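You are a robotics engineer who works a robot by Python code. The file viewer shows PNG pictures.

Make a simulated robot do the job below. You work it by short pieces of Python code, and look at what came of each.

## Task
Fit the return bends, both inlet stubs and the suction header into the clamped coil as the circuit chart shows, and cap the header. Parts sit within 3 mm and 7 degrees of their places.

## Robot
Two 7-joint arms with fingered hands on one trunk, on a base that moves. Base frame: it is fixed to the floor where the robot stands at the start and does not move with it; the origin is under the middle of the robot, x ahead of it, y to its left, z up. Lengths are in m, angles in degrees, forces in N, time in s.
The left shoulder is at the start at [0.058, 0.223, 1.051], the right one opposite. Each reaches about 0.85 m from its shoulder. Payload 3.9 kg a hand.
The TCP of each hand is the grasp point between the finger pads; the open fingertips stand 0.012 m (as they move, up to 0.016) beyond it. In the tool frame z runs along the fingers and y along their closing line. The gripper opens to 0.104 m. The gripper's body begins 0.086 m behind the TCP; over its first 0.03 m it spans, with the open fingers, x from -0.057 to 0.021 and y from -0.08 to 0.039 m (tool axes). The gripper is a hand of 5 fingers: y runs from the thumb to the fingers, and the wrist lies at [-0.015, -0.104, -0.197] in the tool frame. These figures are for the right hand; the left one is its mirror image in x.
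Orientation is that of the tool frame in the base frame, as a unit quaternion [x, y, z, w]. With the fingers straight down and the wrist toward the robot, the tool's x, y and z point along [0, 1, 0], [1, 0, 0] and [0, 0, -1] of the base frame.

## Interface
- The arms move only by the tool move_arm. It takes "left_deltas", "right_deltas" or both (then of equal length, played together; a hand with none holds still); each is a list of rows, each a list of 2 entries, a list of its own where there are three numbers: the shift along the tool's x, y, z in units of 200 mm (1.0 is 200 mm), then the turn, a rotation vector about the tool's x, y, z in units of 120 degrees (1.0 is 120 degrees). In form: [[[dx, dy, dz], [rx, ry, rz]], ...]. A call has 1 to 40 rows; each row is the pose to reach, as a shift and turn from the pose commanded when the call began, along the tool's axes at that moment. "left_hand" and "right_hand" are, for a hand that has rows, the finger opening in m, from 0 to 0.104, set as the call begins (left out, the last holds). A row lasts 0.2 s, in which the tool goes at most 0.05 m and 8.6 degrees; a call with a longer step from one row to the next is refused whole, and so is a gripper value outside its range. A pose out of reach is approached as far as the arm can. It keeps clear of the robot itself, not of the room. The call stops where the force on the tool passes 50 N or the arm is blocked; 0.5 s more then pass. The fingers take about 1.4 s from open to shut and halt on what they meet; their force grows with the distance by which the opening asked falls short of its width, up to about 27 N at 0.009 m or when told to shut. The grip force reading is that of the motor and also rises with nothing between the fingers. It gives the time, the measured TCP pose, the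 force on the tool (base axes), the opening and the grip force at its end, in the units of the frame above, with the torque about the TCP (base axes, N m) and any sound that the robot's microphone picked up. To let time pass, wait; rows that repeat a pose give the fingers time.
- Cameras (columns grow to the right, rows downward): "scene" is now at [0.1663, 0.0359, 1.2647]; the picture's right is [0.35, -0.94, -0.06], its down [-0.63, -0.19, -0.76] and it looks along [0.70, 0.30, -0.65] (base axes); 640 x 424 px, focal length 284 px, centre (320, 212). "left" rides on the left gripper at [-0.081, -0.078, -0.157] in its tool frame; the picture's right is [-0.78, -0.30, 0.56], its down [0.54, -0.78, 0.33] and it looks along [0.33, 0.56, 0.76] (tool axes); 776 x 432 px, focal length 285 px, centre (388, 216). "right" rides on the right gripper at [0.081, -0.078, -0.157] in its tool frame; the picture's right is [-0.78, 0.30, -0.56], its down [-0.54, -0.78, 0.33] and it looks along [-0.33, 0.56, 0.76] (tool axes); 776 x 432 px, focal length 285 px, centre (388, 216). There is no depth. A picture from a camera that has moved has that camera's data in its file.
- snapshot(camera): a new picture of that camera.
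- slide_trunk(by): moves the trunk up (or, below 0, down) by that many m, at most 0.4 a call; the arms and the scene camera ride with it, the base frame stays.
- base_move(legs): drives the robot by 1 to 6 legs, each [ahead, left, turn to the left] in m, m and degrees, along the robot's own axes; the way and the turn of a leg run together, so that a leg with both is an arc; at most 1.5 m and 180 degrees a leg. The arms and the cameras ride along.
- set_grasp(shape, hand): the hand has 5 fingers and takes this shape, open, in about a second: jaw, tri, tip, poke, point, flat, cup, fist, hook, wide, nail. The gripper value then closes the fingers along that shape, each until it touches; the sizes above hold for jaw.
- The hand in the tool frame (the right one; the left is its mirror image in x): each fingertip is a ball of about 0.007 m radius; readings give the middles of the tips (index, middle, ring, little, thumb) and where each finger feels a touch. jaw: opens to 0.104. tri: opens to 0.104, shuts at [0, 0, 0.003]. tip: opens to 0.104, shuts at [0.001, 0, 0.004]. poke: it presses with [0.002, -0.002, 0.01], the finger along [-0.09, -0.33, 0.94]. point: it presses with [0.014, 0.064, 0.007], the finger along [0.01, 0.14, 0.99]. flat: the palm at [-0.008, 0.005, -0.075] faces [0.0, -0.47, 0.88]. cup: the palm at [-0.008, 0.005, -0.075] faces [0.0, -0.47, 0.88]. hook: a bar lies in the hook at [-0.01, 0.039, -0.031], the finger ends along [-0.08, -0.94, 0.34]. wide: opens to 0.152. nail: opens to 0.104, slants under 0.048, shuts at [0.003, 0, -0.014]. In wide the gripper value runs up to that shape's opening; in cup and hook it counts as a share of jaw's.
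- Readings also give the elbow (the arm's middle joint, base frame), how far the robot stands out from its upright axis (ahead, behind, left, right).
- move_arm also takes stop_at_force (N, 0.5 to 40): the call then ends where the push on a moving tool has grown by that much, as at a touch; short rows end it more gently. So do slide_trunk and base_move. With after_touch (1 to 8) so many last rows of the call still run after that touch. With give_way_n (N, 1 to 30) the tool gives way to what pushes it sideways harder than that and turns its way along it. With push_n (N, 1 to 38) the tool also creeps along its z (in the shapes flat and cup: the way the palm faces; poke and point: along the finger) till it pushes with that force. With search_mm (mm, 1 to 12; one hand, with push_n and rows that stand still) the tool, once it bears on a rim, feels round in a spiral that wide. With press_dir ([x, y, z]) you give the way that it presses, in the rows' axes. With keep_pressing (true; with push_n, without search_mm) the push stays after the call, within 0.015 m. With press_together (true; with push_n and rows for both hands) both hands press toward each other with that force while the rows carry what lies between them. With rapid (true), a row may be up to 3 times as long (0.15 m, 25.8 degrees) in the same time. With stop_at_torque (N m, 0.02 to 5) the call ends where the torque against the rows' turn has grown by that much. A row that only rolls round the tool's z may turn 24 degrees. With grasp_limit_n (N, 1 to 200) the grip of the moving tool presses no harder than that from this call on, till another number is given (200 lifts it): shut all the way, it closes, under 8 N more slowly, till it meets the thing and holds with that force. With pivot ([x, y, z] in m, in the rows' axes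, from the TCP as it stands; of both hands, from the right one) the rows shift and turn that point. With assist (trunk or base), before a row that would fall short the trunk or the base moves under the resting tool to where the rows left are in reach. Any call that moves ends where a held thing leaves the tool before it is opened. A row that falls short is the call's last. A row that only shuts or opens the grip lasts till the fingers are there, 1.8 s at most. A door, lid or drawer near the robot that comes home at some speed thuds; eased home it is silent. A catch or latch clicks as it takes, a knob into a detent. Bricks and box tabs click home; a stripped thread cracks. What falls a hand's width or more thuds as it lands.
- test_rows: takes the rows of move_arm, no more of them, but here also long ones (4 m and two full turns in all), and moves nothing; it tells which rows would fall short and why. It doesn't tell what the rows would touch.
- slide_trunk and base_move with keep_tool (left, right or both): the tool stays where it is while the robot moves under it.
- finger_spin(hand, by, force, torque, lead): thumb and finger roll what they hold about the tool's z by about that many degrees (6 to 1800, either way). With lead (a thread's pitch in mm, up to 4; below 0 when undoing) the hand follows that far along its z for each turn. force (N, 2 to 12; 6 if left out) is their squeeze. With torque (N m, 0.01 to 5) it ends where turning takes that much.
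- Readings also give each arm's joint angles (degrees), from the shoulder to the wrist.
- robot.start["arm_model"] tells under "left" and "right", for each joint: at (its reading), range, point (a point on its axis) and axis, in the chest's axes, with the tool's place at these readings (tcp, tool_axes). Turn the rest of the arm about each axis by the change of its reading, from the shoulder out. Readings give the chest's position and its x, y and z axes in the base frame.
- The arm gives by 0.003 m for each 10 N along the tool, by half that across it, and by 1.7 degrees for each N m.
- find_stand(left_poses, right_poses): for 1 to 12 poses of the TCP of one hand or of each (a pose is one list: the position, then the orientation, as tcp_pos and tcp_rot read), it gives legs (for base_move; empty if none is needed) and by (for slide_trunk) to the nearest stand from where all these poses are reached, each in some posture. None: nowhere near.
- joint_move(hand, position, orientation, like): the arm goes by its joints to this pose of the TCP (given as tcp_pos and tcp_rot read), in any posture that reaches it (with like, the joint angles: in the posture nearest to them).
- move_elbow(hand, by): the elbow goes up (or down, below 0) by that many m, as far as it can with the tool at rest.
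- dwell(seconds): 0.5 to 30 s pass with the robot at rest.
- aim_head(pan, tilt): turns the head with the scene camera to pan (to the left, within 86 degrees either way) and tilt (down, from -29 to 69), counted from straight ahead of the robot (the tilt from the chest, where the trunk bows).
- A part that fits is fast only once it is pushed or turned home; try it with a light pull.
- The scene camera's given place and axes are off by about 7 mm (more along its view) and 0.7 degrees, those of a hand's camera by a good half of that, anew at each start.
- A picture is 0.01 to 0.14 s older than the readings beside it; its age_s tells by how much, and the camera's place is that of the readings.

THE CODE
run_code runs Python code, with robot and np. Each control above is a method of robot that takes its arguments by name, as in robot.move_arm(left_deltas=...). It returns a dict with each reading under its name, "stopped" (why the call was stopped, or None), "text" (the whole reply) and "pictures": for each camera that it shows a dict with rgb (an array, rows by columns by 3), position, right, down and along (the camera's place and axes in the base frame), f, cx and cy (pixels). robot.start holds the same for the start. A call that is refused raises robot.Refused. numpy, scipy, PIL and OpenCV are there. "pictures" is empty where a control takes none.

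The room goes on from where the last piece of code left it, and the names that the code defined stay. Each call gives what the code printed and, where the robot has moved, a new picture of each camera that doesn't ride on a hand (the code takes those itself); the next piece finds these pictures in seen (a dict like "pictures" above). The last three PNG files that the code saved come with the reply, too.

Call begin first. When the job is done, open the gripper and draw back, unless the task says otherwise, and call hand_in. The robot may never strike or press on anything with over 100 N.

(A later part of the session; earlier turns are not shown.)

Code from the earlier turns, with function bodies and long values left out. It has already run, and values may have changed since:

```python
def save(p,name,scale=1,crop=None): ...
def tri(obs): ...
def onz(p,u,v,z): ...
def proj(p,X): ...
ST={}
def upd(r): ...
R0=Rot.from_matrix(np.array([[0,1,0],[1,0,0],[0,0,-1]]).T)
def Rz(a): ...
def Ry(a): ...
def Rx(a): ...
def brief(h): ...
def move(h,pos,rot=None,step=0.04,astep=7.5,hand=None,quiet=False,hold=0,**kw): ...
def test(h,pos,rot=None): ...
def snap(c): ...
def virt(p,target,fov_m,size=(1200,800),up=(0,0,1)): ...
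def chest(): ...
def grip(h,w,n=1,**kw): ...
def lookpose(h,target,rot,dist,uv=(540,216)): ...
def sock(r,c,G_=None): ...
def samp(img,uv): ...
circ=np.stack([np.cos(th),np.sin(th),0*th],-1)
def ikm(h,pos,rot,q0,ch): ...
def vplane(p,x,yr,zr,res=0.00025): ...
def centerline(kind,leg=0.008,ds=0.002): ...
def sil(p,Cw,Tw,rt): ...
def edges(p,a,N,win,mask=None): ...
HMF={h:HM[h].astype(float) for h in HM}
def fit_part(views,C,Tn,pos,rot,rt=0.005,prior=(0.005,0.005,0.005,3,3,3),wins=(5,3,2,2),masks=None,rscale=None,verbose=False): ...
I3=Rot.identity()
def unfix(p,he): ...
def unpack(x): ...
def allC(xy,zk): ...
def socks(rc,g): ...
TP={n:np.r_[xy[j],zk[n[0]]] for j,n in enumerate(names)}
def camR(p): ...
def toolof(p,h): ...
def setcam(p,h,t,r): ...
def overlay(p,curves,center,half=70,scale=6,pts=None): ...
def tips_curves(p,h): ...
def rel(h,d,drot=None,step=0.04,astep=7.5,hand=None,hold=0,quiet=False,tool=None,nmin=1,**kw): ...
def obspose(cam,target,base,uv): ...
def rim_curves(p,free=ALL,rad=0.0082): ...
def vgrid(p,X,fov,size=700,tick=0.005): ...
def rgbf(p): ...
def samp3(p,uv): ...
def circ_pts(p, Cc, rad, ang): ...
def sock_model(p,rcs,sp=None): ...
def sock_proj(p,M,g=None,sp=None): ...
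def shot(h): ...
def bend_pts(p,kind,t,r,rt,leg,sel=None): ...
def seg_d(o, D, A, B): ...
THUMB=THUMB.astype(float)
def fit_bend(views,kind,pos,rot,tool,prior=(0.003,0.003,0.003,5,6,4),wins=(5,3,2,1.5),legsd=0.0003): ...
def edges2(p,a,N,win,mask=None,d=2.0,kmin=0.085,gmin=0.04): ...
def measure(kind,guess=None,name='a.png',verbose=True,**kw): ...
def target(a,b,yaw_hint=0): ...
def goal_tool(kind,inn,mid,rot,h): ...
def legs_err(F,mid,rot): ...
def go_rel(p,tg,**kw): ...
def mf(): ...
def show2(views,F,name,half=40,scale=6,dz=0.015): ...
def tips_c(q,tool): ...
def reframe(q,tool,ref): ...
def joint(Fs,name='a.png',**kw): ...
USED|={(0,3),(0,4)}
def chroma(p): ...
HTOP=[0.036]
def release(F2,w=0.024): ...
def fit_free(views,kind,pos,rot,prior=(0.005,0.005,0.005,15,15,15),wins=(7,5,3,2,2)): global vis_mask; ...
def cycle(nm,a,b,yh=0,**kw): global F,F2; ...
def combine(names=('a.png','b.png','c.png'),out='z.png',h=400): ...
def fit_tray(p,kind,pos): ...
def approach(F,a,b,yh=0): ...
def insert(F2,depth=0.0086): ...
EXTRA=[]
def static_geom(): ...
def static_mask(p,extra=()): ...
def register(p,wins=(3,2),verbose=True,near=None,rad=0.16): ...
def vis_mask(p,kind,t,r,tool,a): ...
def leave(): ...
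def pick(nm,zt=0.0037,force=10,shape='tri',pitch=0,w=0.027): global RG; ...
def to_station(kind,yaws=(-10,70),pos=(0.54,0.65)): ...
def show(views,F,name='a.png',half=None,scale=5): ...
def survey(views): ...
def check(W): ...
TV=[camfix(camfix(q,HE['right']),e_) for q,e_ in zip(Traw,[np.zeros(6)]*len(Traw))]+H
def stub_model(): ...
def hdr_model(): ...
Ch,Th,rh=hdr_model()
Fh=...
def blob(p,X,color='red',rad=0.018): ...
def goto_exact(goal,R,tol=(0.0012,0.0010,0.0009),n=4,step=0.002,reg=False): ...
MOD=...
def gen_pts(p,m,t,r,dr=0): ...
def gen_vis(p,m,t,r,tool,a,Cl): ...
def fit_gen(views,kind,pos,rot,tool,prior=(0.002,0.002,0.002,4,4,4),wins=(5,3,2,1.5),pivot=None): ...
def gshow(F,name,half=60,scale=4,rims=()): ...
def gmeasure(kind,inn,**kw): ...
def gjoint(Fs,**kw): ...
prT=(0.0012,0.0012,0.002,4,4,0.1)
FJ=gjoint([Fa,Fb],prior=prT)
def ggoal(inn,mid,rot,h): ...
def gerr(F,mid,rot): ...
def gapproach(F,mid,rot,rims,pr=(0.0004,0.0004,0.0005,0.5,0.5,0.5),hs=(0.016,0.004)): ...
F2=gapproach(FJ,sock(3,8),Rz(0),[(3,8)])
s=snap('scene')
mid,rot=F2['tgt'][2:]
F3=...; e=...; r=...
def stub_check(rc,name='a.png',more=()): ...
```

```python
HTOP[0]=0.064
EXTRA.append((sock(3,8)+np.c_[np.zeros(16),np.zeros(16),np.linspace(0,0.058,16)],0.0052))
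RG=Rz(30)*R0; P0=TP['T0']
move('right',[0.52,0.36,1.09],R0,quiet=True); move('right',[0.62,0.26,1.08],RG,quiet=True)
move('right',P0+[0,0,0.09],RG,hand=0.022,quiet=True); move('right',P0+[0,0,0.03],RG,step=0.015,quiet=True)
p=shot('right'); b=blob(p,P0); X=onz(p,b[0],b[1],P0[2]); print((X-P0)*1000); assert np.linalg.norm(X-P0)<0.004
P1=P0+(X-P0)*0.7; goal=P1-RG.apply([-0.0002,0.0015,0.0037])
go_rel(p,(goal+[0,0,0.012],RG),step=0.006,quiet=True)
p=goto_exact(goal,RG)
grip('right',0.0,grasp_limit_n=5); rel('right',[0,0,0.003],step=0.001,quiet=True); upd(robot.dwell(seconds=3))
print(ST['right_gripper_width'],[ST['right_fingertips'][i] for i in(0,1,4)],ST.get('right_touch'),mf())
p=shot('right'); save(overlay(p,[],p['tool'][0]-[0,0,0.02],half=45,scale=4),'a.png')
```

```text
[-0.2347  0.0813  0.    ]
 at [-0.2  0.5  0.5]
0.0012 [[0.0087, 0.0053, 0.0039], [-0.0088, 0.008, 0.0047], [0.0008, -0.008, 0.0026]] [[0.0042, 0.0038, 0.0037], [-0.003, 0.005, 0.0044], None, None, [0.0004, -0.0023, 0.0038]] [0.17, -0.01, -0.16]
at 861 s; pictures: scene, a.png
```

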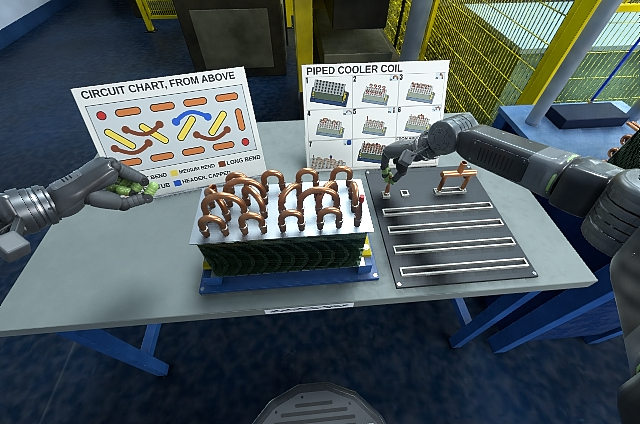

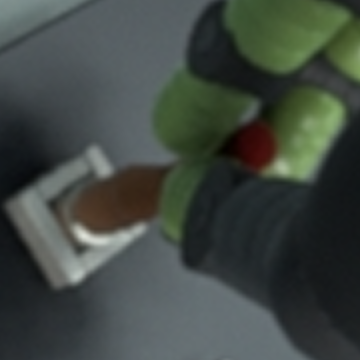

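```python
rel('right',[0,0,0.02],step=0.004,quiet=True)
r=move('right',[0.65,0.27,1.115],RG,step=0.02,quiet=True); assert not r['stopped']
r=move('right',[0.56,0.65,1.11],RG,step=0.025,quiet=True,hold=1); assert not r['stopped']
Fa=gmeasure('T',(np.array([0,0.001,0.069]),R0.inv()),prior=prT)
rot=Fa['rot']; rot=Rz(30)
F2=gapproach(Fa,sock(0,0),rot,[(0,0)],pr=(0.0006,0.0006,0.0007,1.5,1.5,0.1)); brief('right')
```

```text
in tool [-0.7  0.2 68.2] [-0.3  2.2  0. ] n [33, 94] rms 0.52 sd [0.5 0.5 0.2 0.8 0.7 0.1] [0.1 0.5]
 in tool [-1.8  1.8 68.3] [-1.1  0.5  0. ] n [28, 99] rms 0.26 sd [0.5 0.3 0.3 0.5 0.7 0.1] [0.1 0.1]
  ends [[4.4, 0.2, 15.2]] [ 0.4 -1.8 -0.1]
 in tool [-1.6  1.5 68.2] [-1.   0.6  0. ] n [31, 90] rms 0.26 sd [0.3 0.2 0.5 0.4 0.5 0.1] [0.2 0.2]
  ends [[-0.6, -0.4, 4.8]] [-0.1 -0.1  0.3]
right t 876.4 pos [0.5912, 0.7129, 1.0332] rot [ 1.2 -0.4 30.4] F [-0.3, -1.0, 1.5] w 0.0 g 4.4 j [104.0, -1.7, -92.7, 76.2, 72.5, -64.6, 54.6] stop None
at 876 s; pictures: scene, a.png
```

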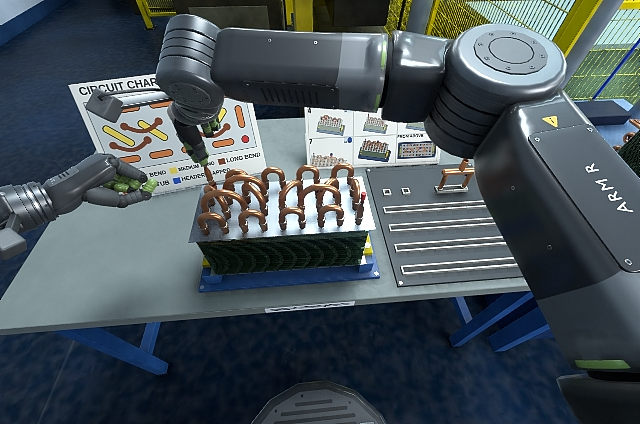

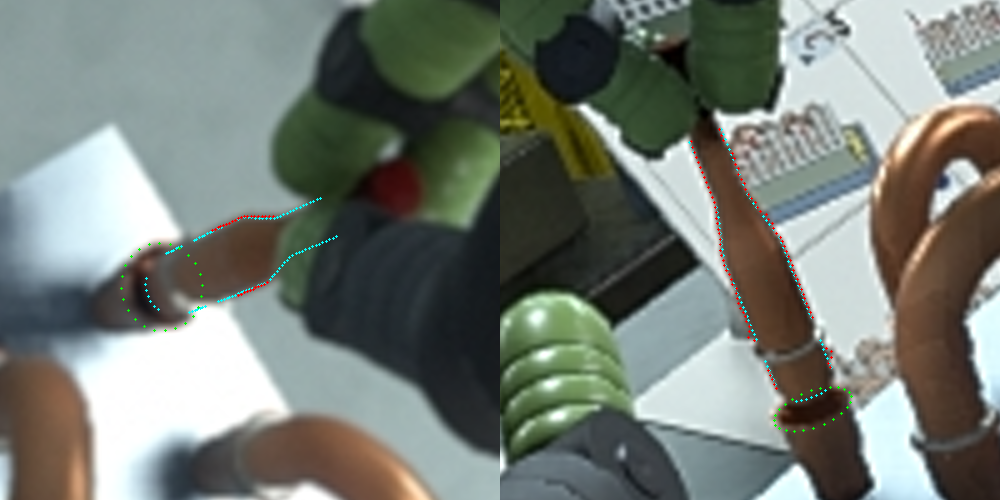

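```python
mid,rot=F2['tgt'][2:]
e=F2['err'].mean(0)/1000
r=rel('right',[-0.6*e[0],-0.6*e[1],-(e[2]+0.004)],step=0.0012,hold=2,stop_at_force=2.5,quiet=True); print(mf())
F3=gmeasure('T',F2['in'],prior=(0.0005,0.0005,0.001,1,1,0.3),wins=(3,2,1.5)); e=gerr(F3,mid,rot)[0]; gshow(F3,'a.png',half=50,scale=4,rims=[(0,0)])
if not r['stopped'] and np.abs(e[:2]).max()<1.5 and e[2]<-2.5:
    r=rel('right',[0,0,-0.0085-e[2]/1000],step=0.001,hold=2,stop_at_force=2.5,quiet=True); print(mf())
    F3=gmeasure('T',F3['in'],prior=(0.0005,0.0005,0.001,1,1,0.3),wins=(3,2,1.5)); e=gerr(F3,mid,rot)[0]
    if np.abs(e[:2]).max()<1.5 and e[2]<-6.5:
        grip('right',0.010,n=2); grip('right',0.022,n=2); USED.add((0,0))
        rel('right',[0,0,0.03],step=0.005,quiet=True); rel('right',[0.01,-0.04,0.01],quiet=True)
        Fs0=stub_check((0,0),'b.png')
combine(('a.png','b.png'),h=400)
```

```text
[0.07, 0.39, -0.19]
 in tool [-1.9  1.2 68.2] [-1.3  1.   0. ] n [27, 82] rms 0.26 sd [0.4 0.3 1.  0.4 0.6 0.3] [0.1 0.1]
  ends [[-0.3, -0.0, -3.7]] [-0.5  0.2  0.3]
[0.18, 0.19, 0.14]
 in tool [-1.1  2.  68.1] [-0.8  0.4  0. ] n [24, 81] rms 0.27 sd [0.4 0.3 1.  0.4 0.6 0.3] [0.2 0.1]
  ends [[-0.3, -0.1, -8.7]] [ 0.3 -0.2  0.3]
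STUB [ 0.2 -0.4 -8.4] [-0.2 -0.5  0. ] [68, 80] [0.3 0.1 2.1 0.3 0.4 0.1]
at 886 s; pictures: scene, z.png
```

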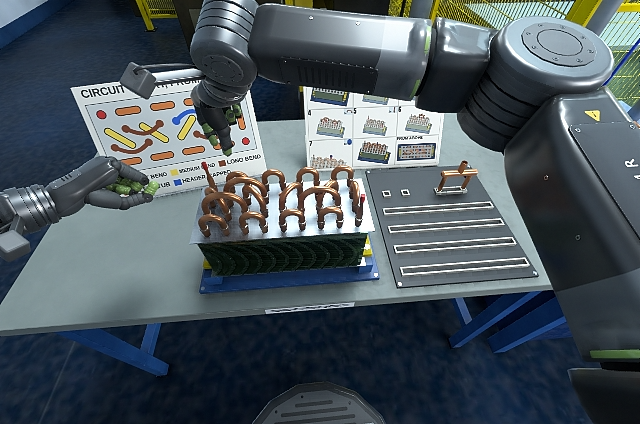

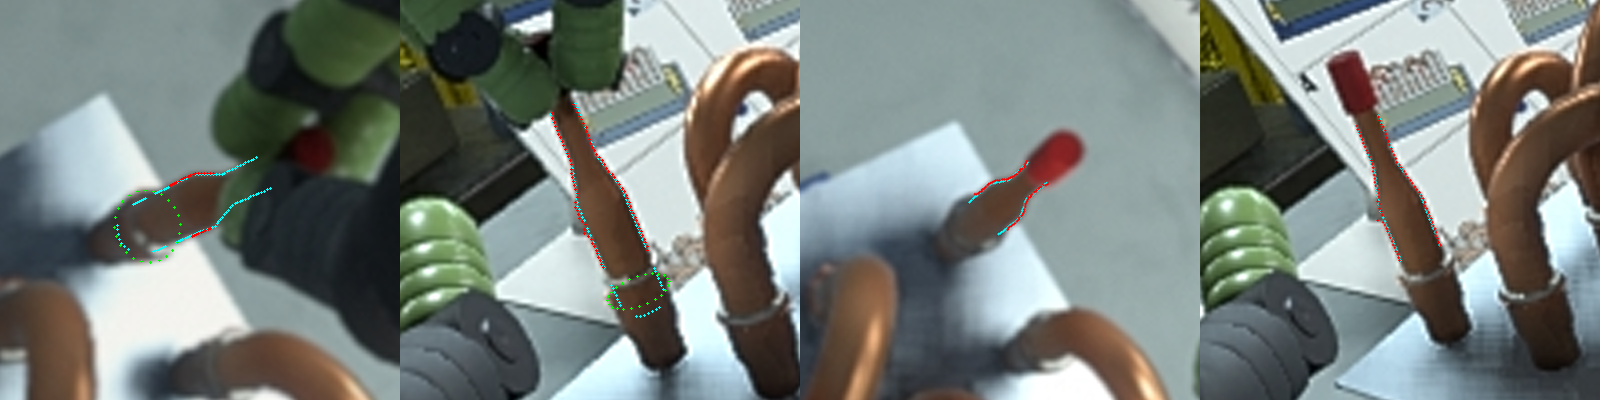

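```python
EXTRA.append((sock(0,0)+np.c_[np.zeros(16),np.zeros(16),np.linspace(0,0.058,16)],0.0052))
move('right',[0.58,0.60,1.10],R0,quiet=True); move('right',[0.60,0.27,1.10],R0,quiet=True)
PH=Fh['pos'].copy(); RG=R0
for tg in [PH+[0,0,0.10],PH+[0,0,0.004]]: print(test('right',tg,R0).split('\n')[0])
move('right',PH+[0,0,0.10],R0,hand=0.034,quiet=True); move('right',PH+[0,0,0.056],R0,step=0.012); 
p=shot('right'); sel=(Ch[:,1]>-0.02)|(Ch[:,2]>0.001)
Fq=fit_part([p],Ch[sel],Th[sel],PH,I3,rt=rh[sel],prior=(0.003,0.003,0.0002,0.2,0.2,0.2),masks=[THUMB],wins=(5,3,2)); print((Fq['pos']-PH)*1000,Fq['n'],Fq['rms'],Fq['dr'])
save(overlay(p,[(sil(p,Fq['pos']+Ch,Th,rh)[0],(0,255,255))]+tips_curves(p,'right'),PH,half=80,scale=4),'a.png')
```

```text
every row is in reach
every row is in reach
right t 894.3 pos [0.7115, 0.1053, 0.8966] rot [0.2 0.  0.2] F [-0.2, 0.2, 0.1] w 0.0346 g 0.0 j [86.6, 54.2, -95.2, 62.8, 84.2, -43.2, 12.3] stop None
[-0.8868 -1.1644  0.0033] [37] 0.15747588175612026 0.0005807367866453462
at 894 s; pictures: scene, a.png
```

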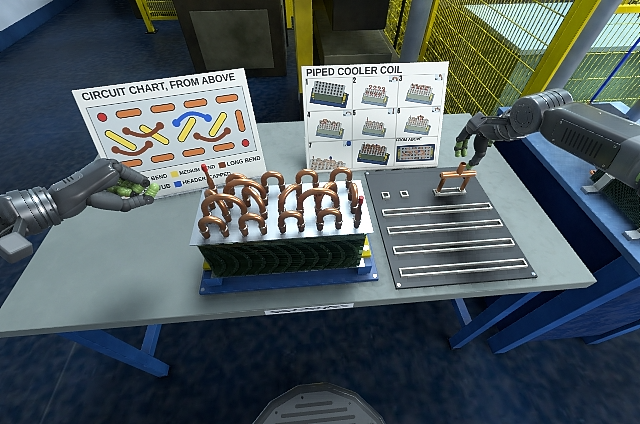

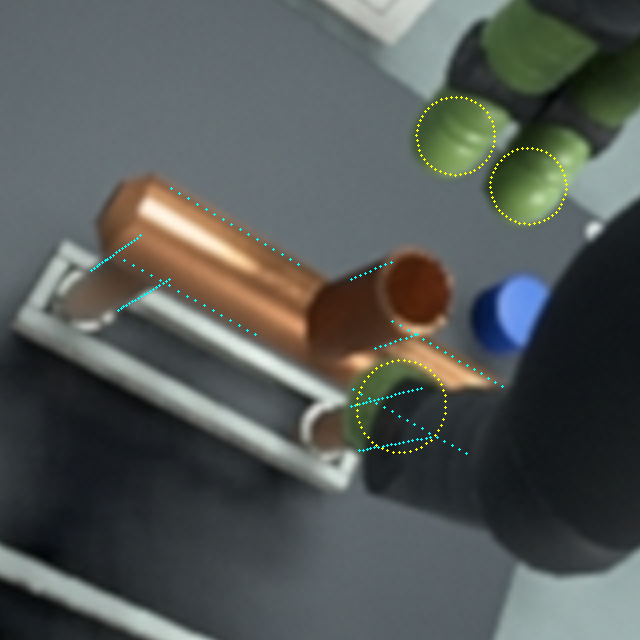

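```python
P1=PH+(Fq['pos']-PH)*0.6; goal=P1+[0.0005,0,0.0033]
r=go_rel(p,(goal+[0,0,0.012],R0),step=0.005,quiet=True,stop_at_force=3); assert not r['stopped']
p=goto_exact(goal,R0,tol=(0.0012,0.0012,0.0007))
grip('right',0.0,grasp_limit_n=12); ims=[]
for k in range(3):
    print(ST['right_gripper_width'],[ST['right_fingertips'][i] for i in(0,1,4)],ST.get('right_touch'),mf())
    p=shot('right'); ims.append(overlay(p,[],p['tool'][0]-[0,0,0.01],half=75,scale=3))
    if k==0: rel('right',[0,0,0.003],step=0.001,quiet=True)
    upd(robot.dwell(seconds=4))
save(np.hstack(ims),'a.png')
```

```text
at [-0.9  0.   1. ]
0.015 [[0.0075, 0.0124, 0.0045], [-0.0089, 0.0114, 0.0045], [-0.0003, -0.017, 0.0031]] [[0.008, 0.0061, 0.0038], [-0.009, 0.0066, 0.0027], None, None, [-0.0005, -0.0109, 0.0027]] [0.09, -0.17, -0.05]
0.0145 [[0.0096, 0.0122, 0.0039], [-0.0089, 0.0114, 0.0045], [-0.0004, -0.0161, 0.0027]] [[0.0089, 0.0066, 0.0033], [-0.0093, 0.0068, 0.0033], None, None, [0.0001, -0.011, 0.003]] [-0.12, 0.06, -0.62]
0.0138 [[0.0074, 0.012, 0.004], [-0.0089, 0.0114, 0.0045], [-0.0004, -0.0161, 0.0027]] [[0.0075, 0.0071, 0.0037], [-0.0086, 0.0068, 0.0042], None, None, [0.0001, -0.0105, 0.0033]] [-0.04, -0.15, -0.44]
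at 914 s; pictures: scene, a.png
```

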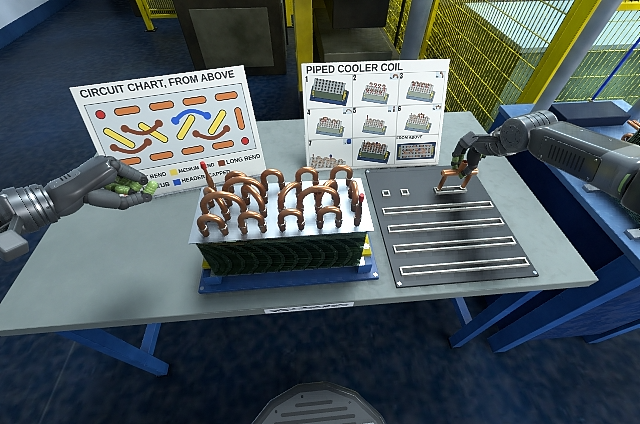

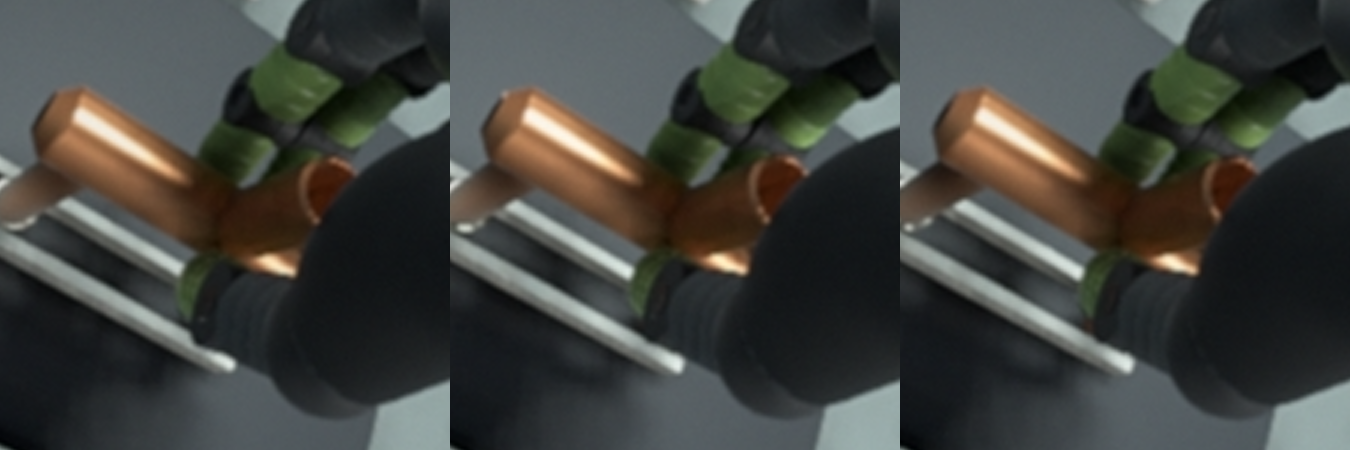

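```python
s_=np.r_[np.arange(0.002,0.0085,0.0015),np.arange(0.013,0.063,0.0015)]; y_=np.r_[np.arange(-0.042,-0.011,0.0015),np.arange(0.012,0.043,0.0015)]; u_=np.arange(0.088,0.110,0.002)
MOD['H']=dict(C=np.r_[np.c_[0*s_,0*s_+0.035,s_],np.c_[0*s_,0*s_-0.035,s_],np.c_[0*y_,y_,0*y_+0.075],np.c_[0*u_,0*u_,u_]],
  T=np.r_[np.tile([0,0,1.],(2*len(s_),1)),np.tile([0,1.,0],(len(y_),1)),np.tile([0,0,1.],(len(u_),1))],r=np.r_[np.full(2*len(s_),0.0054),0*y_+0.009,0*u_+0.0073],ends=[[0,0.035,0],[0,-0.035,0]],L=0.075)
rel('right',[0,0,0.02],step=0.004,quiet=True)
r=move('right',[0.63,0.22,1.125],R0,step=0.02,quiet=True); assert not r['stopped']
r=move('right',[0.555,0.61,1.118],R0,step=0.022,quiet=True,hold=1); assert not r['stopped']
print(ST.get('right_touch')); prH=(0.0015,0.0015,0.002,3,4,3)
Fa=gmeasure('H',(np.array([0,-0.002,0.0785]),R0.inv()),prior=prH,wins=(7,5,3,2))
move('right',[0.555,0.61,1.118],Rz(-25)*R0,astep=4,quiet=True,hold=1)
Fb=gmeasure('H',Fa['in'],prior=prH); FJ=gjoint([Fa,Fb],prior=prH); gshow(FJ,'a.png',half=95,scale=2)
```

```text
[[0.0083, 0.0067, 0.003], [-0.0088, 0.0073, 0.0024], None, None, [-0.0002, -0.0109, 0.0033]]
 in tool [ 0.8  1.8 80.1] [-0.2 -3.  -0.3] n [46, 191] rms 0.57 sd [0.1 0.1 0.1 0.2 0.2 0.1] [-0.1  0.4]
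 in tool [ 0.1  2.2 80.4] [-0.4 -3.2  0.2] n [48, 202] rms 0.48 sd [0.1 0.1 0.1 0.2 0.2 0.1] [0.  0.4]
 in tool [ 0.   2.4 80.3] [-0.5 -3.4 -0.2] n [44, 185, 46, 203] rms 0.5 sd [0.1 0.1 0.1 0.1 0.1 0.1] [ 0.2  0.4 -0.1  0.4]
at 926 s; pictures: scene, a.png
```

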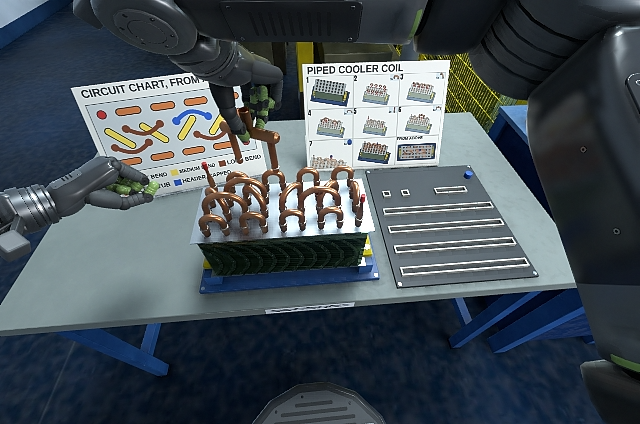

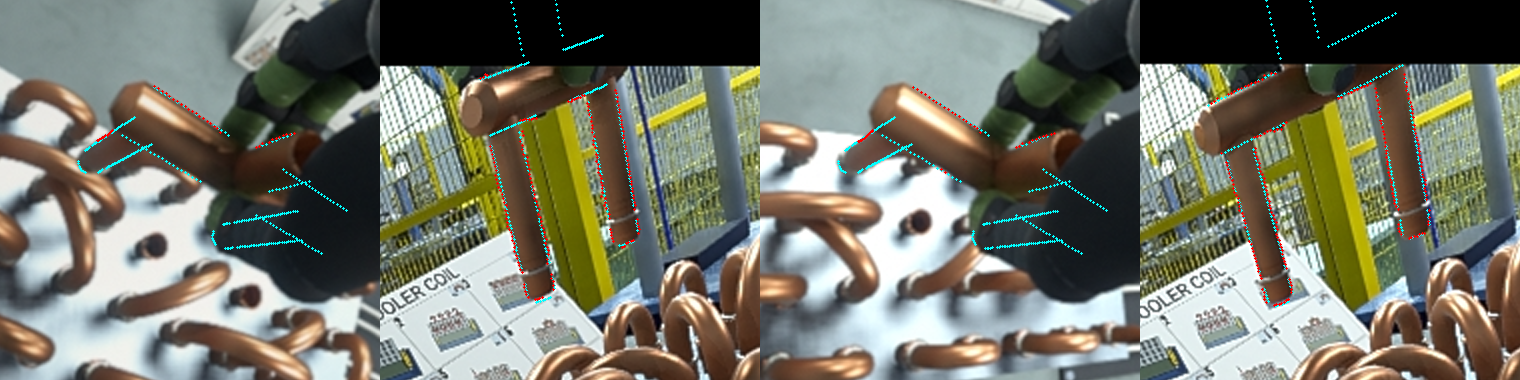

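```python
mid,rot=target((1,4),(1,6),0)
F2=gapproach(FJ,mid,rot,[(1,4),(1,6)],pr=(0.0005,0.0005,0.0006,0.6,1.0,0.8)); gshow(F2,'a.png',half=90,scale=4,rims=[(1,4),(1,6)])
```

```text
in tool [-0.2  2.3 79.2] [-0.9 -3.5  0.5] n [64, 128] rms 0.4 sd [0.1 0.1 0.2 0.2 0.2 0.1] [0.  0.4]
  ends [[0.1, 0.1, 15.9], [0.9, 0.1, 16.3]] [-0.3  0.1  0.6]
 in tool [-1.7  2.1 79.2] [-2.3 -3.5 -0.2] n [51, 115] rms 0.38 sd [0.1 0.1 0.2 0.3 0.2 0.1] [-0.   0.3]
  ends [[-0.7, -2.0, 3.7], [-0.8, -2.0, 5.8]] [-1.7  0.  -0.1]
 in tool [-1.4  1.7 79.3] [-2.  -3.2 -0.1] n [50, 112] rms 0.38 sd [0.1 0.1 0.2 0.3 0.2 0.1] [-0.1  0.2]
  ends [[-1.0, -0.5, 3.1], [-1.0, -0.5, 5.0]] [-1.5  0.4  0. ]
 in tool [-1.7  2.1 79.3] [-2.3 -3.4 -0.3] n [51, 104] rms 0.41 sd [0.1 0.1 0.2 0.3 0.3 0.1] [-0.   0.3]
  ends [[0.5, -0.8, 2.9], [0.3, -0.7, 5.0]] [-1.7  0.2 -0.1]
at 934 s; pictures: scene, a.png
```

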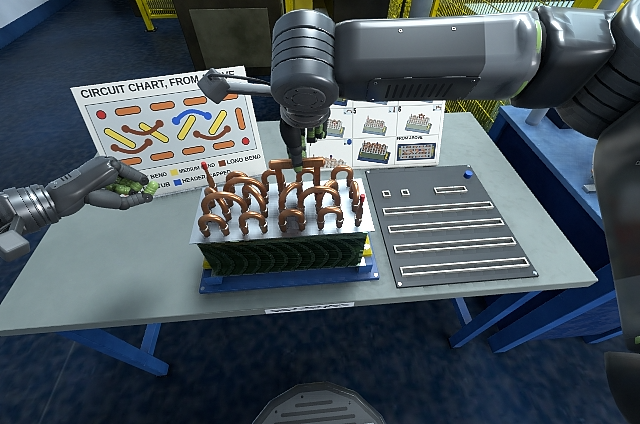

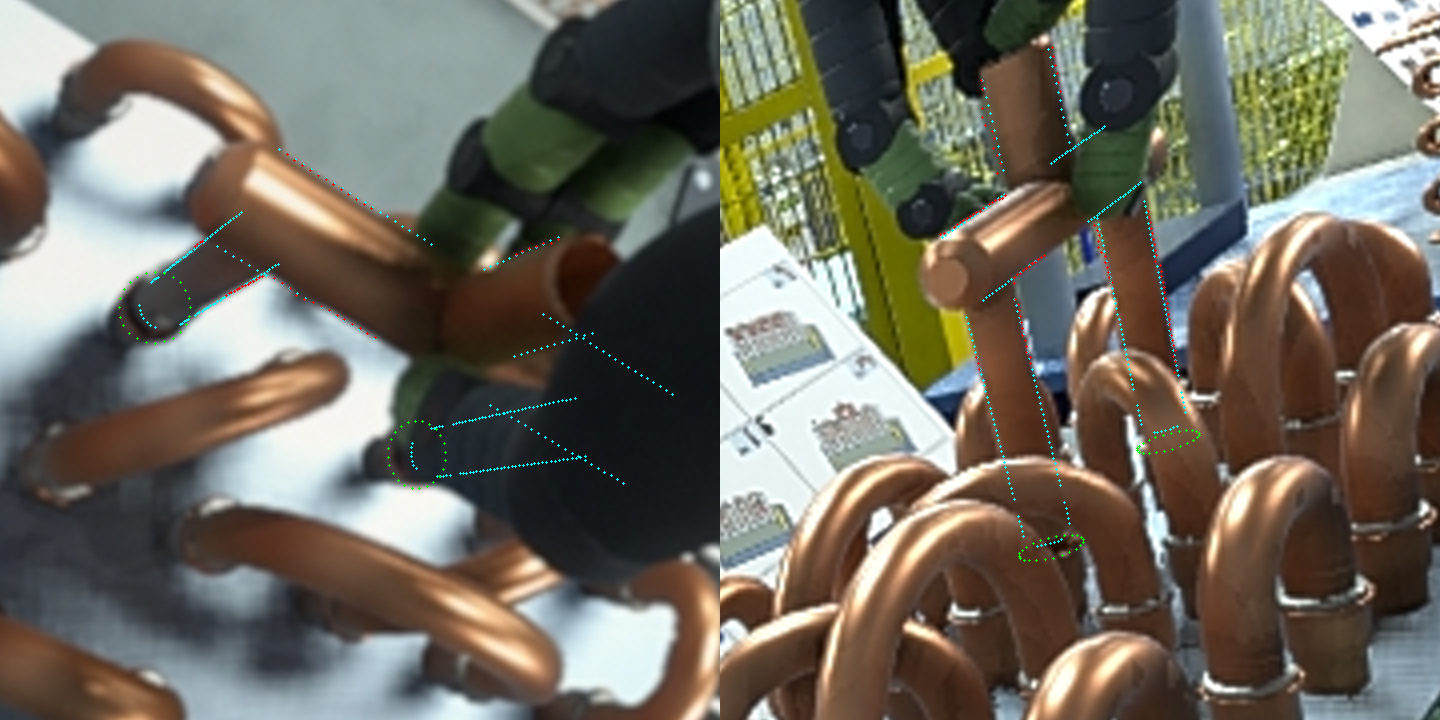

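```python
p=F2['views'][0]; t,r=p['tool']; dR=Rx(1.0); pv=F2['pos']; e=F2['err'].mean(0)/1000
go_rel(p,(pv+dR.apply(t-pv)+[-0.5*e[0],-0.5*e[1],0],dR*r),step=0.001,astep=0.5,hold=1,quiet=True,stop_at_force=3)
F2=gmeasure('H',F2['in'],prior=(0.0004,0.0004,0.0004,0.4,0.7,0.6),wins=(2.5,2,1.5)); E_=gerr(F2,mid,rot); e=E_.mean(0)/1000
if np.abs(E_[:,:2]).max()<1.5:
    r=rel('right',[-0.6*e[0],-0.6*e[1],-(e[2]+0.0045)],step=0.0012,hold=2,stop_at_force=3,quiet=True); print(mf(),ST['right_torque'])
    F2=gmeasure('H',F2['in'],prior=(0.0005,0.0005,0.0008,0.7,0.8,0.8),wins=(2.5,2,1.5)); E_=gerr(F2,mid,rot)
gshow(F2,'a.png',half=90,scale=4,rims=[(1,4),(1,6)])
```

```text
in tool [-1.7  2.1 79.2] [-2.3 -3.5 -0.3] n [53, 111] rms 0.38 sd [0.1 0.1 0.1 0.2 0.2 0.1] [-0.   0.2]
  ends [[0.8, -0.1, 3.7], [0.0, -0.1, 4.2]] [-0.4  0.  -0.7]
[-0.39, 0.0, -0.4] [0.0, -0.01, 0.0]
 in tool [-3.5  2.9 78.8] [-3.9 -4.2 -0.1] n [41, 93] rms 0.37 sd [0.1 0.2 0.2 0.4 0.3 0.1] [-0.2  0.3]
  ends [[1.0, -1.5, -5.4], [0.4, -1.5, -2.9]] [-2.  -0.8 -0.5]
at 937 s; pictures: scene, a.png
```

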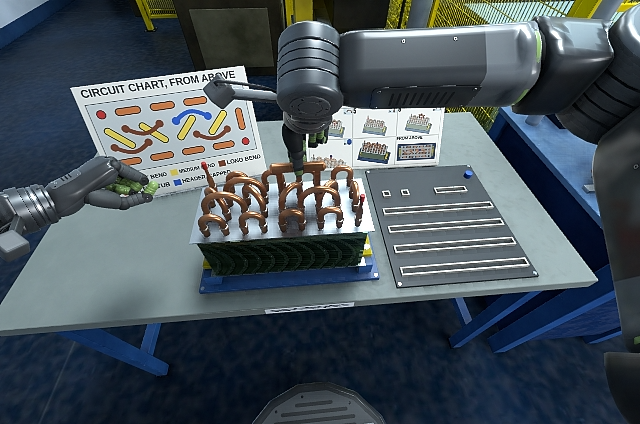

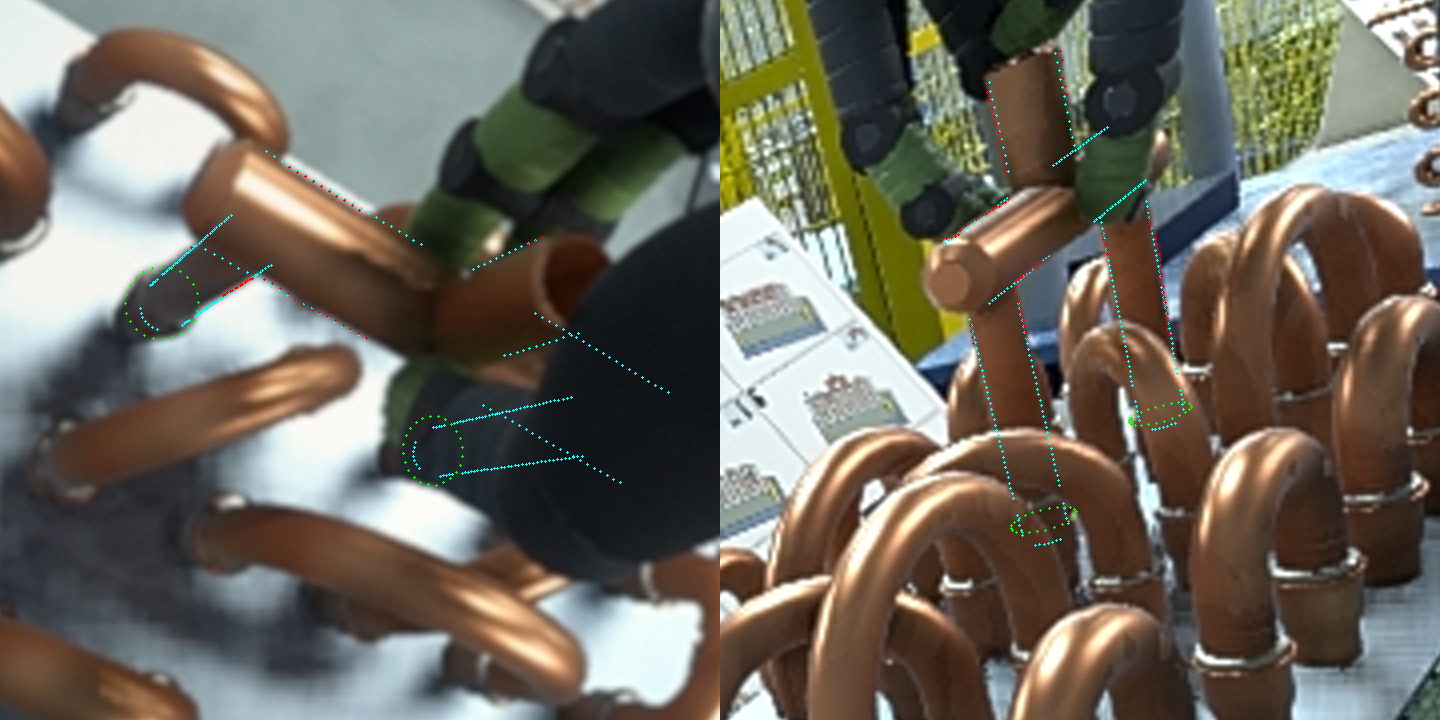

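```python
for k in range(2):
    r=rel('right',[0,0,-0.0022],step=0.001,hold=3,stop_at_force=3,quiet=True); print(ST['right_tcp_pos'],mf(),ST['right_torque'])
    if r['stopped'] or mf()[2]>1.2: break
grip('right',0.022,n=2); grip('right',0.034,n=3); print(mf()); USED.update({(1,4),(1,6)})
r=rel('right',[0,0,0.06],step=0.005,quiet=True,stop_at_force=3)
move('right',[0.52,0.44,1.11],R0,quiet=True)
p=register(shot('right')); pl=register(shot('left')); W=[p,pl]
rv=Rz(0)*Ry(-18)*R0; move('right',[0.47,0.45,1.09],rv,quiet=True); W.append(register(shot('right')))
m=MOD['H']; sel=m['C'][:,2]>0.014; MOD['H2']=dict(C=m['C'][sel],T=m['T'][sel],r=m['r'][sel],ends=[],L=0.075)
FH=fit_gen(W,'H2',mid-[0,0,0.009],rot,None,prior=(0.001,0.001,0.002,3,4,2),pivot=np.array([0,0,0.005]))
print((FH['pos']-mid)*1000,FH['rot'].as_rotvec(degrees=True),FH['n'],FH['sd'],FH['rms'])
save(np.hstack([virt(q,mid+[0,0,0.04],0.15,(520,520))['rgb'] for q in W]),'a.png')
```

```text
[0.5609, 0.5398, 1.0329] [0.06, 0.11, -0.64] [0.0, -0.02, 0.03]
[0.5632, 0.5389, 1.0303] [-0.18, -0.09, -0.72] [-0.02, -0.02, 0.01]
[-0.15, 0.11, -0.01]
 reg right 57 489 [ 0.1 -1.1  0.7] [ 0.04  0.07 -0.01] bias [0.69 0.38] rms 0.94
 reg left 127 239 [-0.8  1.6  0.5] [ 0.22  0.04 -0.17] bias [0.47 0.33] rms 0.48
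 reg right 127 619 [-0.4 -0.1  0.4] [ 0.17  0.07 -0.01] bias [0.43 0.33] rms 0.47
[  0.3268   0.1112 -10.3988] [-0.0835 -0.2429  0.3742] [126, 101, 137] [0.1466 0.0732 0.1052 0.0767 0.1262 0.1151] 0.5377747306210995
at 948 s; pictures: scene, a.png
```

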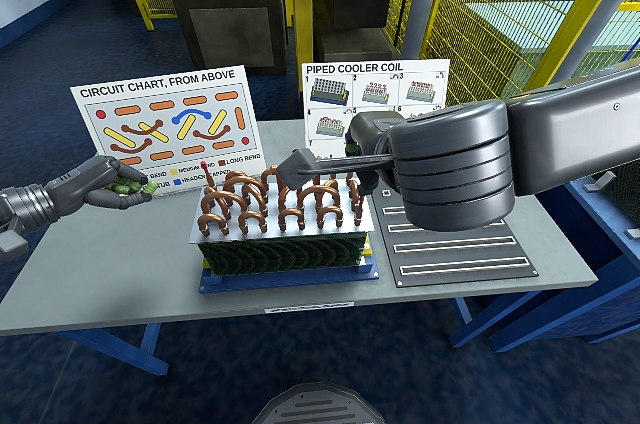

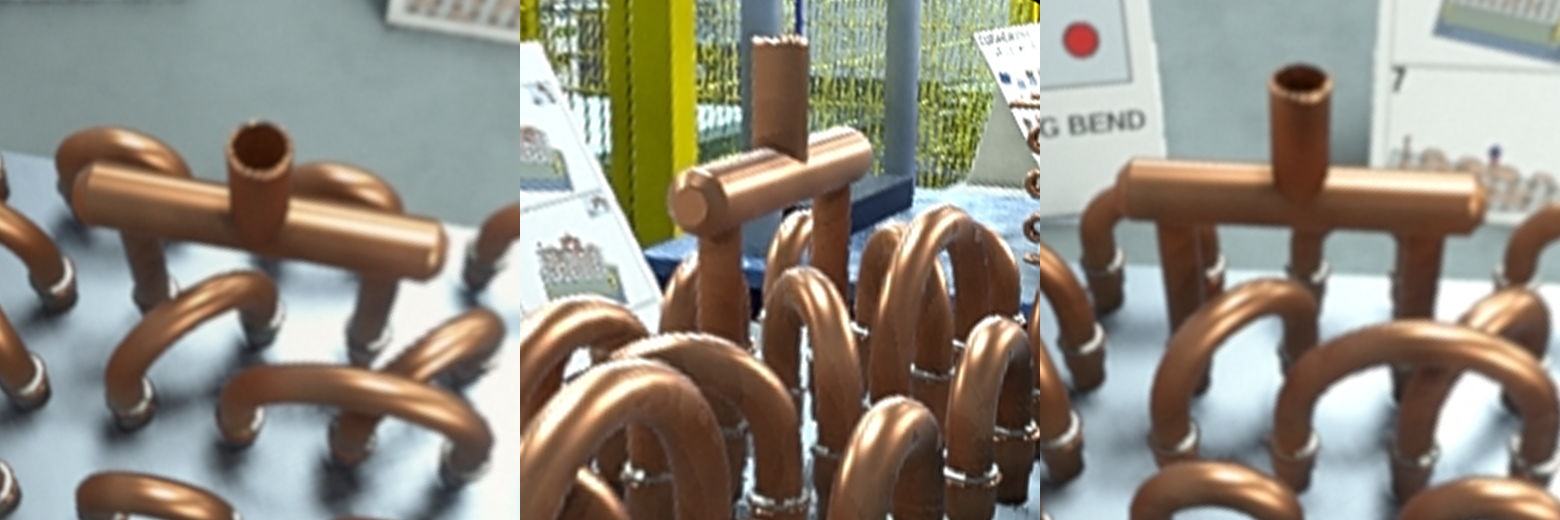

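```python
HP=FH['pos']; EXTRA.append((FH['pos']+FH['rot'].apply(MOD['H']['C']),0.007))
rel('right',[0,0,0.04],quiet=True); move('right',[0.55,0.25,1.13],R0,quiet=True)
r=upd(robot.base_move(legs=[[0.06,-0.09,0]],keep_tool='left')); print(ST['robot x, y, heading'],ST['stopped']); brief('left'); brief('right')
PC=np.array([0.7736,0.030,0.774])
for yaw in (0,-20): print(test('right',PC+[0,0,0.006],Rz(yaw)*R0).split('\n')[0])
K=[]
for rot_,dist,tg,uv in [(Ry(-25)*R0,0.30,[0.86,0.42,0.84],(230,150)),(Rz(-10)*Ry(-25)*R0,0.20,PC,(236,170)),(Rz(10)*Ry(-5)*R0,0.22,PC,(290,230))]:
    t=lookpose('right',tg,rot_,dist,uv); t[2]=max(t[2],0.815); s=test('right',t,rot_).split('\n')[0]; print(t,s[:100])
```

```text
[0.1381, 0.4521, 0.4] None
left t 955.4 pos [0.5464, 0.7995, 0.9948] rot [-27.1 -30.1 -36.6] F [0.0, -0.4, -0.4] w 0.0 g 0.1 j [-38.1, 74.0, 35.5, 108.8, -34.9, 39.9, 120.4] stop None
right t 955.4 pos [0.6117, 0.1602, 1.1321] rot [-0.1 -0.1 -0.2] F [0.2, 0.7, 0.8] w 0.0332 g 0.0 j [119.8, 65.1, -92.4, 111.2, 81.8, -81.1, 47.0] stop None
every row is in reach
every row is in reach
[0.7555 0.2821 0.9006] every row is in reach
[ 0.7342 -0.0752  0.815 ] every row is in reach
[ 0.772  -0.0332  0.818 ] every row is in reach
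at 955 s; pictures: scene
```

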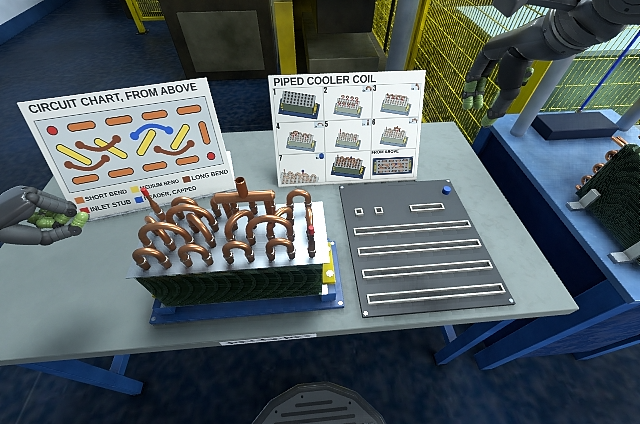

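```python
move('right',[0.74,0.22,0.92],Ry(-25)*R0,quiet=True); pm=shot('right')
for rot_,dist,tg,uv in [(Rz(-10)*Ry(-25)*R0,0.20,PC,(236,170)),(Rz(10)*Ry(-5)*R0,0.22,PC,(290,230)),(Rz(0)*Ry(-38)*R0,0.22,PC,(300,260))]:
    t=lookpose('right',tg,rot_,dist,uv); t[2]=max(t[2],0.815); print(t)
    if 'every' in test('right',t,rot_): move('right',t,rot_,quiet=True); K.append(shot('right'))
rel('right',[0,0,0.05],quiet=True)
o=[(q,*b[:2]) for q in K+TV for b in [blob(q,PC,'blue',0.02)] if b and samp(HMF['right'],np.array([b[:2]]))[0]<0.5]
print(tri(o[:len(K)]),tri(o))
PC=tri(o[:len(K)])[0]
save(np.hstack([virt(pm,[0.87,0.41,0.83],0.2,(450,450))['rgb']]+[vgrid(q,PC,0.045,450) for q in K]),'a.png')
for q in K: d=PC-q['position']; print(np.degrees(np.arcsin(-d[2]/np.linalg.norm(d))))
```

```text
[ 0.7342 -0.0752  0.815 ]
[ 0.772  -0.0332  0.818 ]
[ 0.7487 -0.0146  0.8158]
(array([0.7673, 0.0273, 0.7794]), array([0.0014, 0.0005, 0.0009])) (array([0.7675, 0.0275, 0.7813]), array([0.003 , 0.0006, 0.0008, 0.0016, 0.0021, 0.0022, 0.0029, 0.0022, 0.001 , 0.0006, 0.0017]))
41.67508060598347
62.514580594011996
31.571776822073605
at 964 s; pictures: scene, a.png
```

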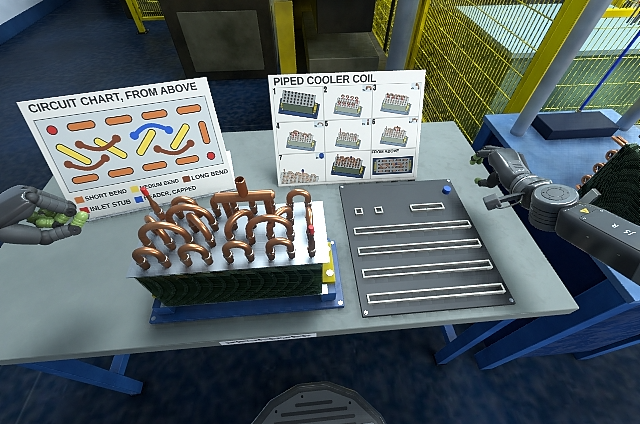

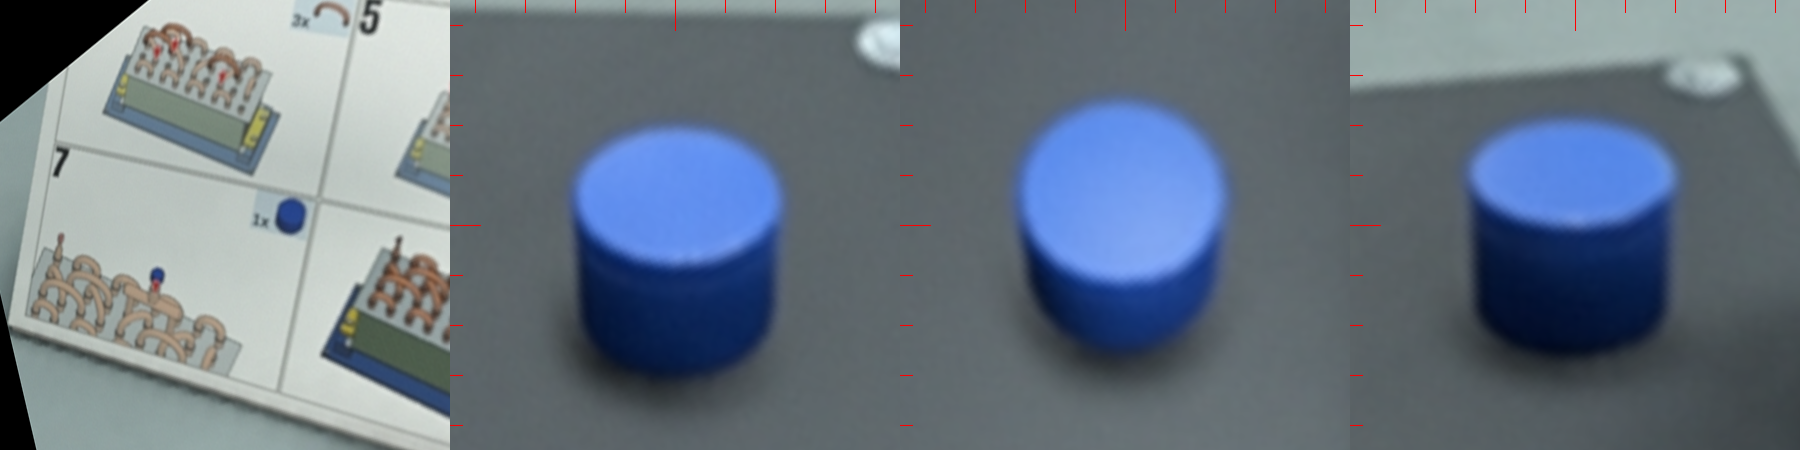

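```python
vs=[virt(q,PC,0.045,(450,450)) for q in K]
top,res=tri([(vs[0],228,196),(vs[1],221,191),(vs[2],222,173)]); print(top,res)
RG=R0
move('right',top+[0,0,0.07],RG,hand=0.036,quiet=True); move('right',top+[0,0,0.03],RG,step=0.012,quiet=True)
p=shot('right')
def top_face(p,X,rad=0.02):
    a=p['rgb'].astype(float); uv=proj(p,X); z=(X-p['position'])@p['along']; vv,uu=np.mgrid[:432,:776]+0.5
    near=np.hypot(uu-uv[0],vv-uv[1])<rad*p['f']/z; B=a[...,2]*((a[...,2]-a[...,0])>50)*near; m=B>0.80*np.percentile(B[B>0],90)
    return uu[m].mean(),vv[m].mean(),m.sum()
b=top_face(p,top); X=onz(p,b[0],b[1],top[2]); print((X-top)*1000)
save(overlay(p,[(proj(p,X+circ*0.0101),(255,0,0))]+tips_curves(p,'right'),top,half=50,scale=4),'a.png')
```

```text
[0.7683 0.0273 0.7839] [0.0012 0.0005 0.0008]
Traceback (most recent call last):
  File "code100", line 11, in <module>
    b=top_face(p,top); X=onz(p,b[0],b[1],top[2]); print((X-top)*1000)
  File "code100", line 9, in top_face
    near=np.hypot(uu-uv[0],vv-uv[1])<rad*p['f']/z; B=a[...,2]*((a[...,2]-a[...,0])>50)*near; m=B>0.80*np.percentile(B[B>0],90)
                                                                                                      ~~~~~~~~~~~~~^^^^^^^^^^^
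IndexError: index -1 is out of bounds for axis 0 with size 0
at 968 s; pictures: scene
```

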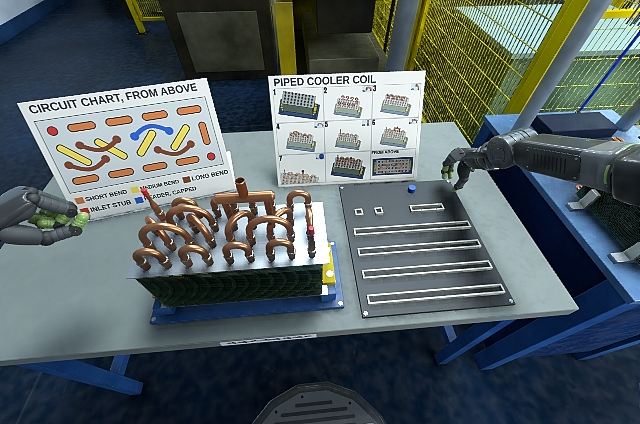

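```python
brief('right'); print(ST['right_elbow'],ST['chest position'])
s=snap('scene'); Xs=onz(s,411.5,187,0.782); print(Xs)
p=shot('right'); save(p,'a.png',1.5)
```

```text
right t 967.5 pos [0.7683, 0.0252, 0.813] rot [ 0.1 -0.1  0. ] F [-0.3, -0.1, -0.3] w 0.0352 g 0.0 j [91.8, 47.4, -124.3, 58.9, 99.4, -24.0, 14.3] stop None
[0.3968, -0.0013, 1.1559] [0.1233, 0.4516, 1.1697]
[0.7912 0.1299 0.782 ]
at 968 s; pictures: a.png
```

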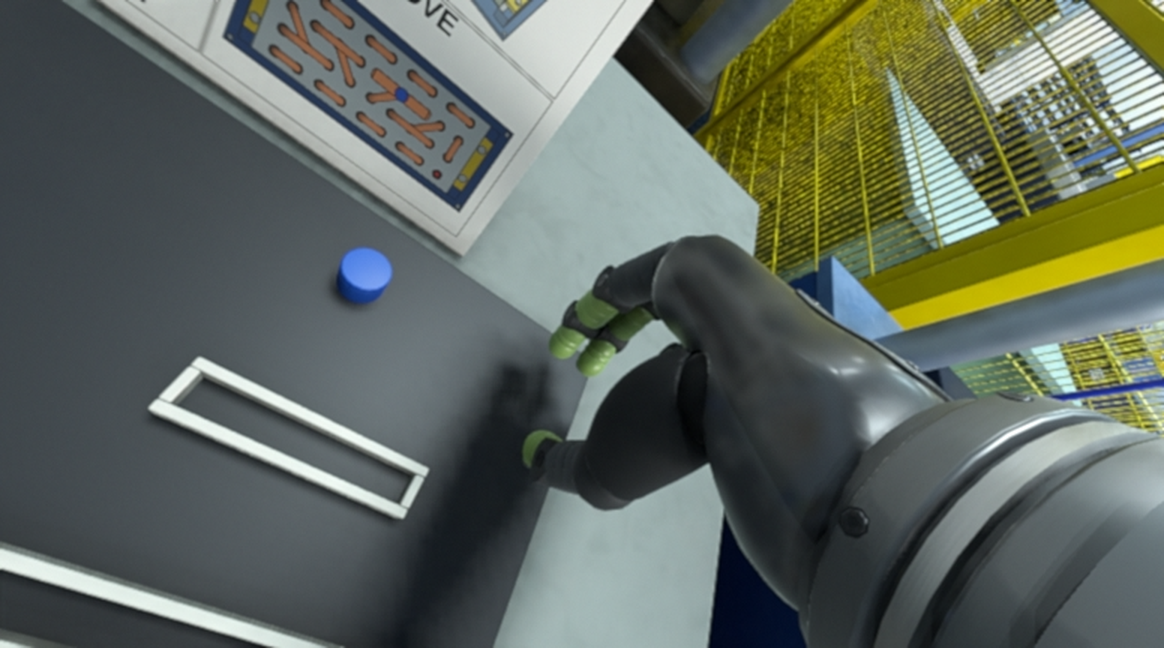

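```python
b=top_face(p,np.array([0.785,0.13,top[2]]),0.03); X=onz(p,b[0],b[1],top[2]); print(X); pA=(p,b[0],b[1])
for dz in (0.04,0.0): 
    q,e,m=ikm('right',X+[0,0,dz],R0,np.array(ST['right_joint angles']),chest()); print(np.round(q),e,test('right',X+[0,0,dz],R0).split('\n')[0])
rel('right',[0,0,0.02],step=0.01,quiet=True)
move('right',X+[0,0,0.05],R0,step=0.012); move('right',X+[0,0,0.032],R0,step=0.008)
p=shot('right'); b=top_face(p,X); X2=onz(p,b[0],b[1],top[2]); print(X2,tri([pA,(p,b[0],b[1])]))
save(overlay(p,[(proj(p,X2+circ*0.0101),(255,0,0))]+tips_curves(p,'right'),X2,half=70,scale=3),'a.png')
```

```text
[0.7829 0.1253 0.7839]
[  86.   43. -107.   67.   70.  -36.   39.] 5.704566727314097e-05 every row is in reach
[  82.   41. -108.   62.   69.  -31.   40.] 0.0029015157465939944 every row is in reach
right t 971.0 pos [0.7842, 0.1265, 0.8371] rot [-0.1  0.1  0.1] F [0.2, 0.4, 0.4] w 0.0352 g 0.0 j [93.7, 41.8, -119.8, 67.4, 76.9, -31.6, 40.8] stop None
right t 971.9 pos [0.7835, 0.1229, 0.8145] rot [-0.1  0.1  0.1] F [-1.1, -0.2, -0.4] w 0.0352 g 0.0 j [91.0, 41.1, -119.6, 65.7, 75.7, -29.6, 41.4] stop None
[0.7829 0.1267 0.7839] (array([0.7841, 0.1256, 0.7813]), array([0.0001, 0.0001]))
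at 972 s; pictures: scene, a.png
```

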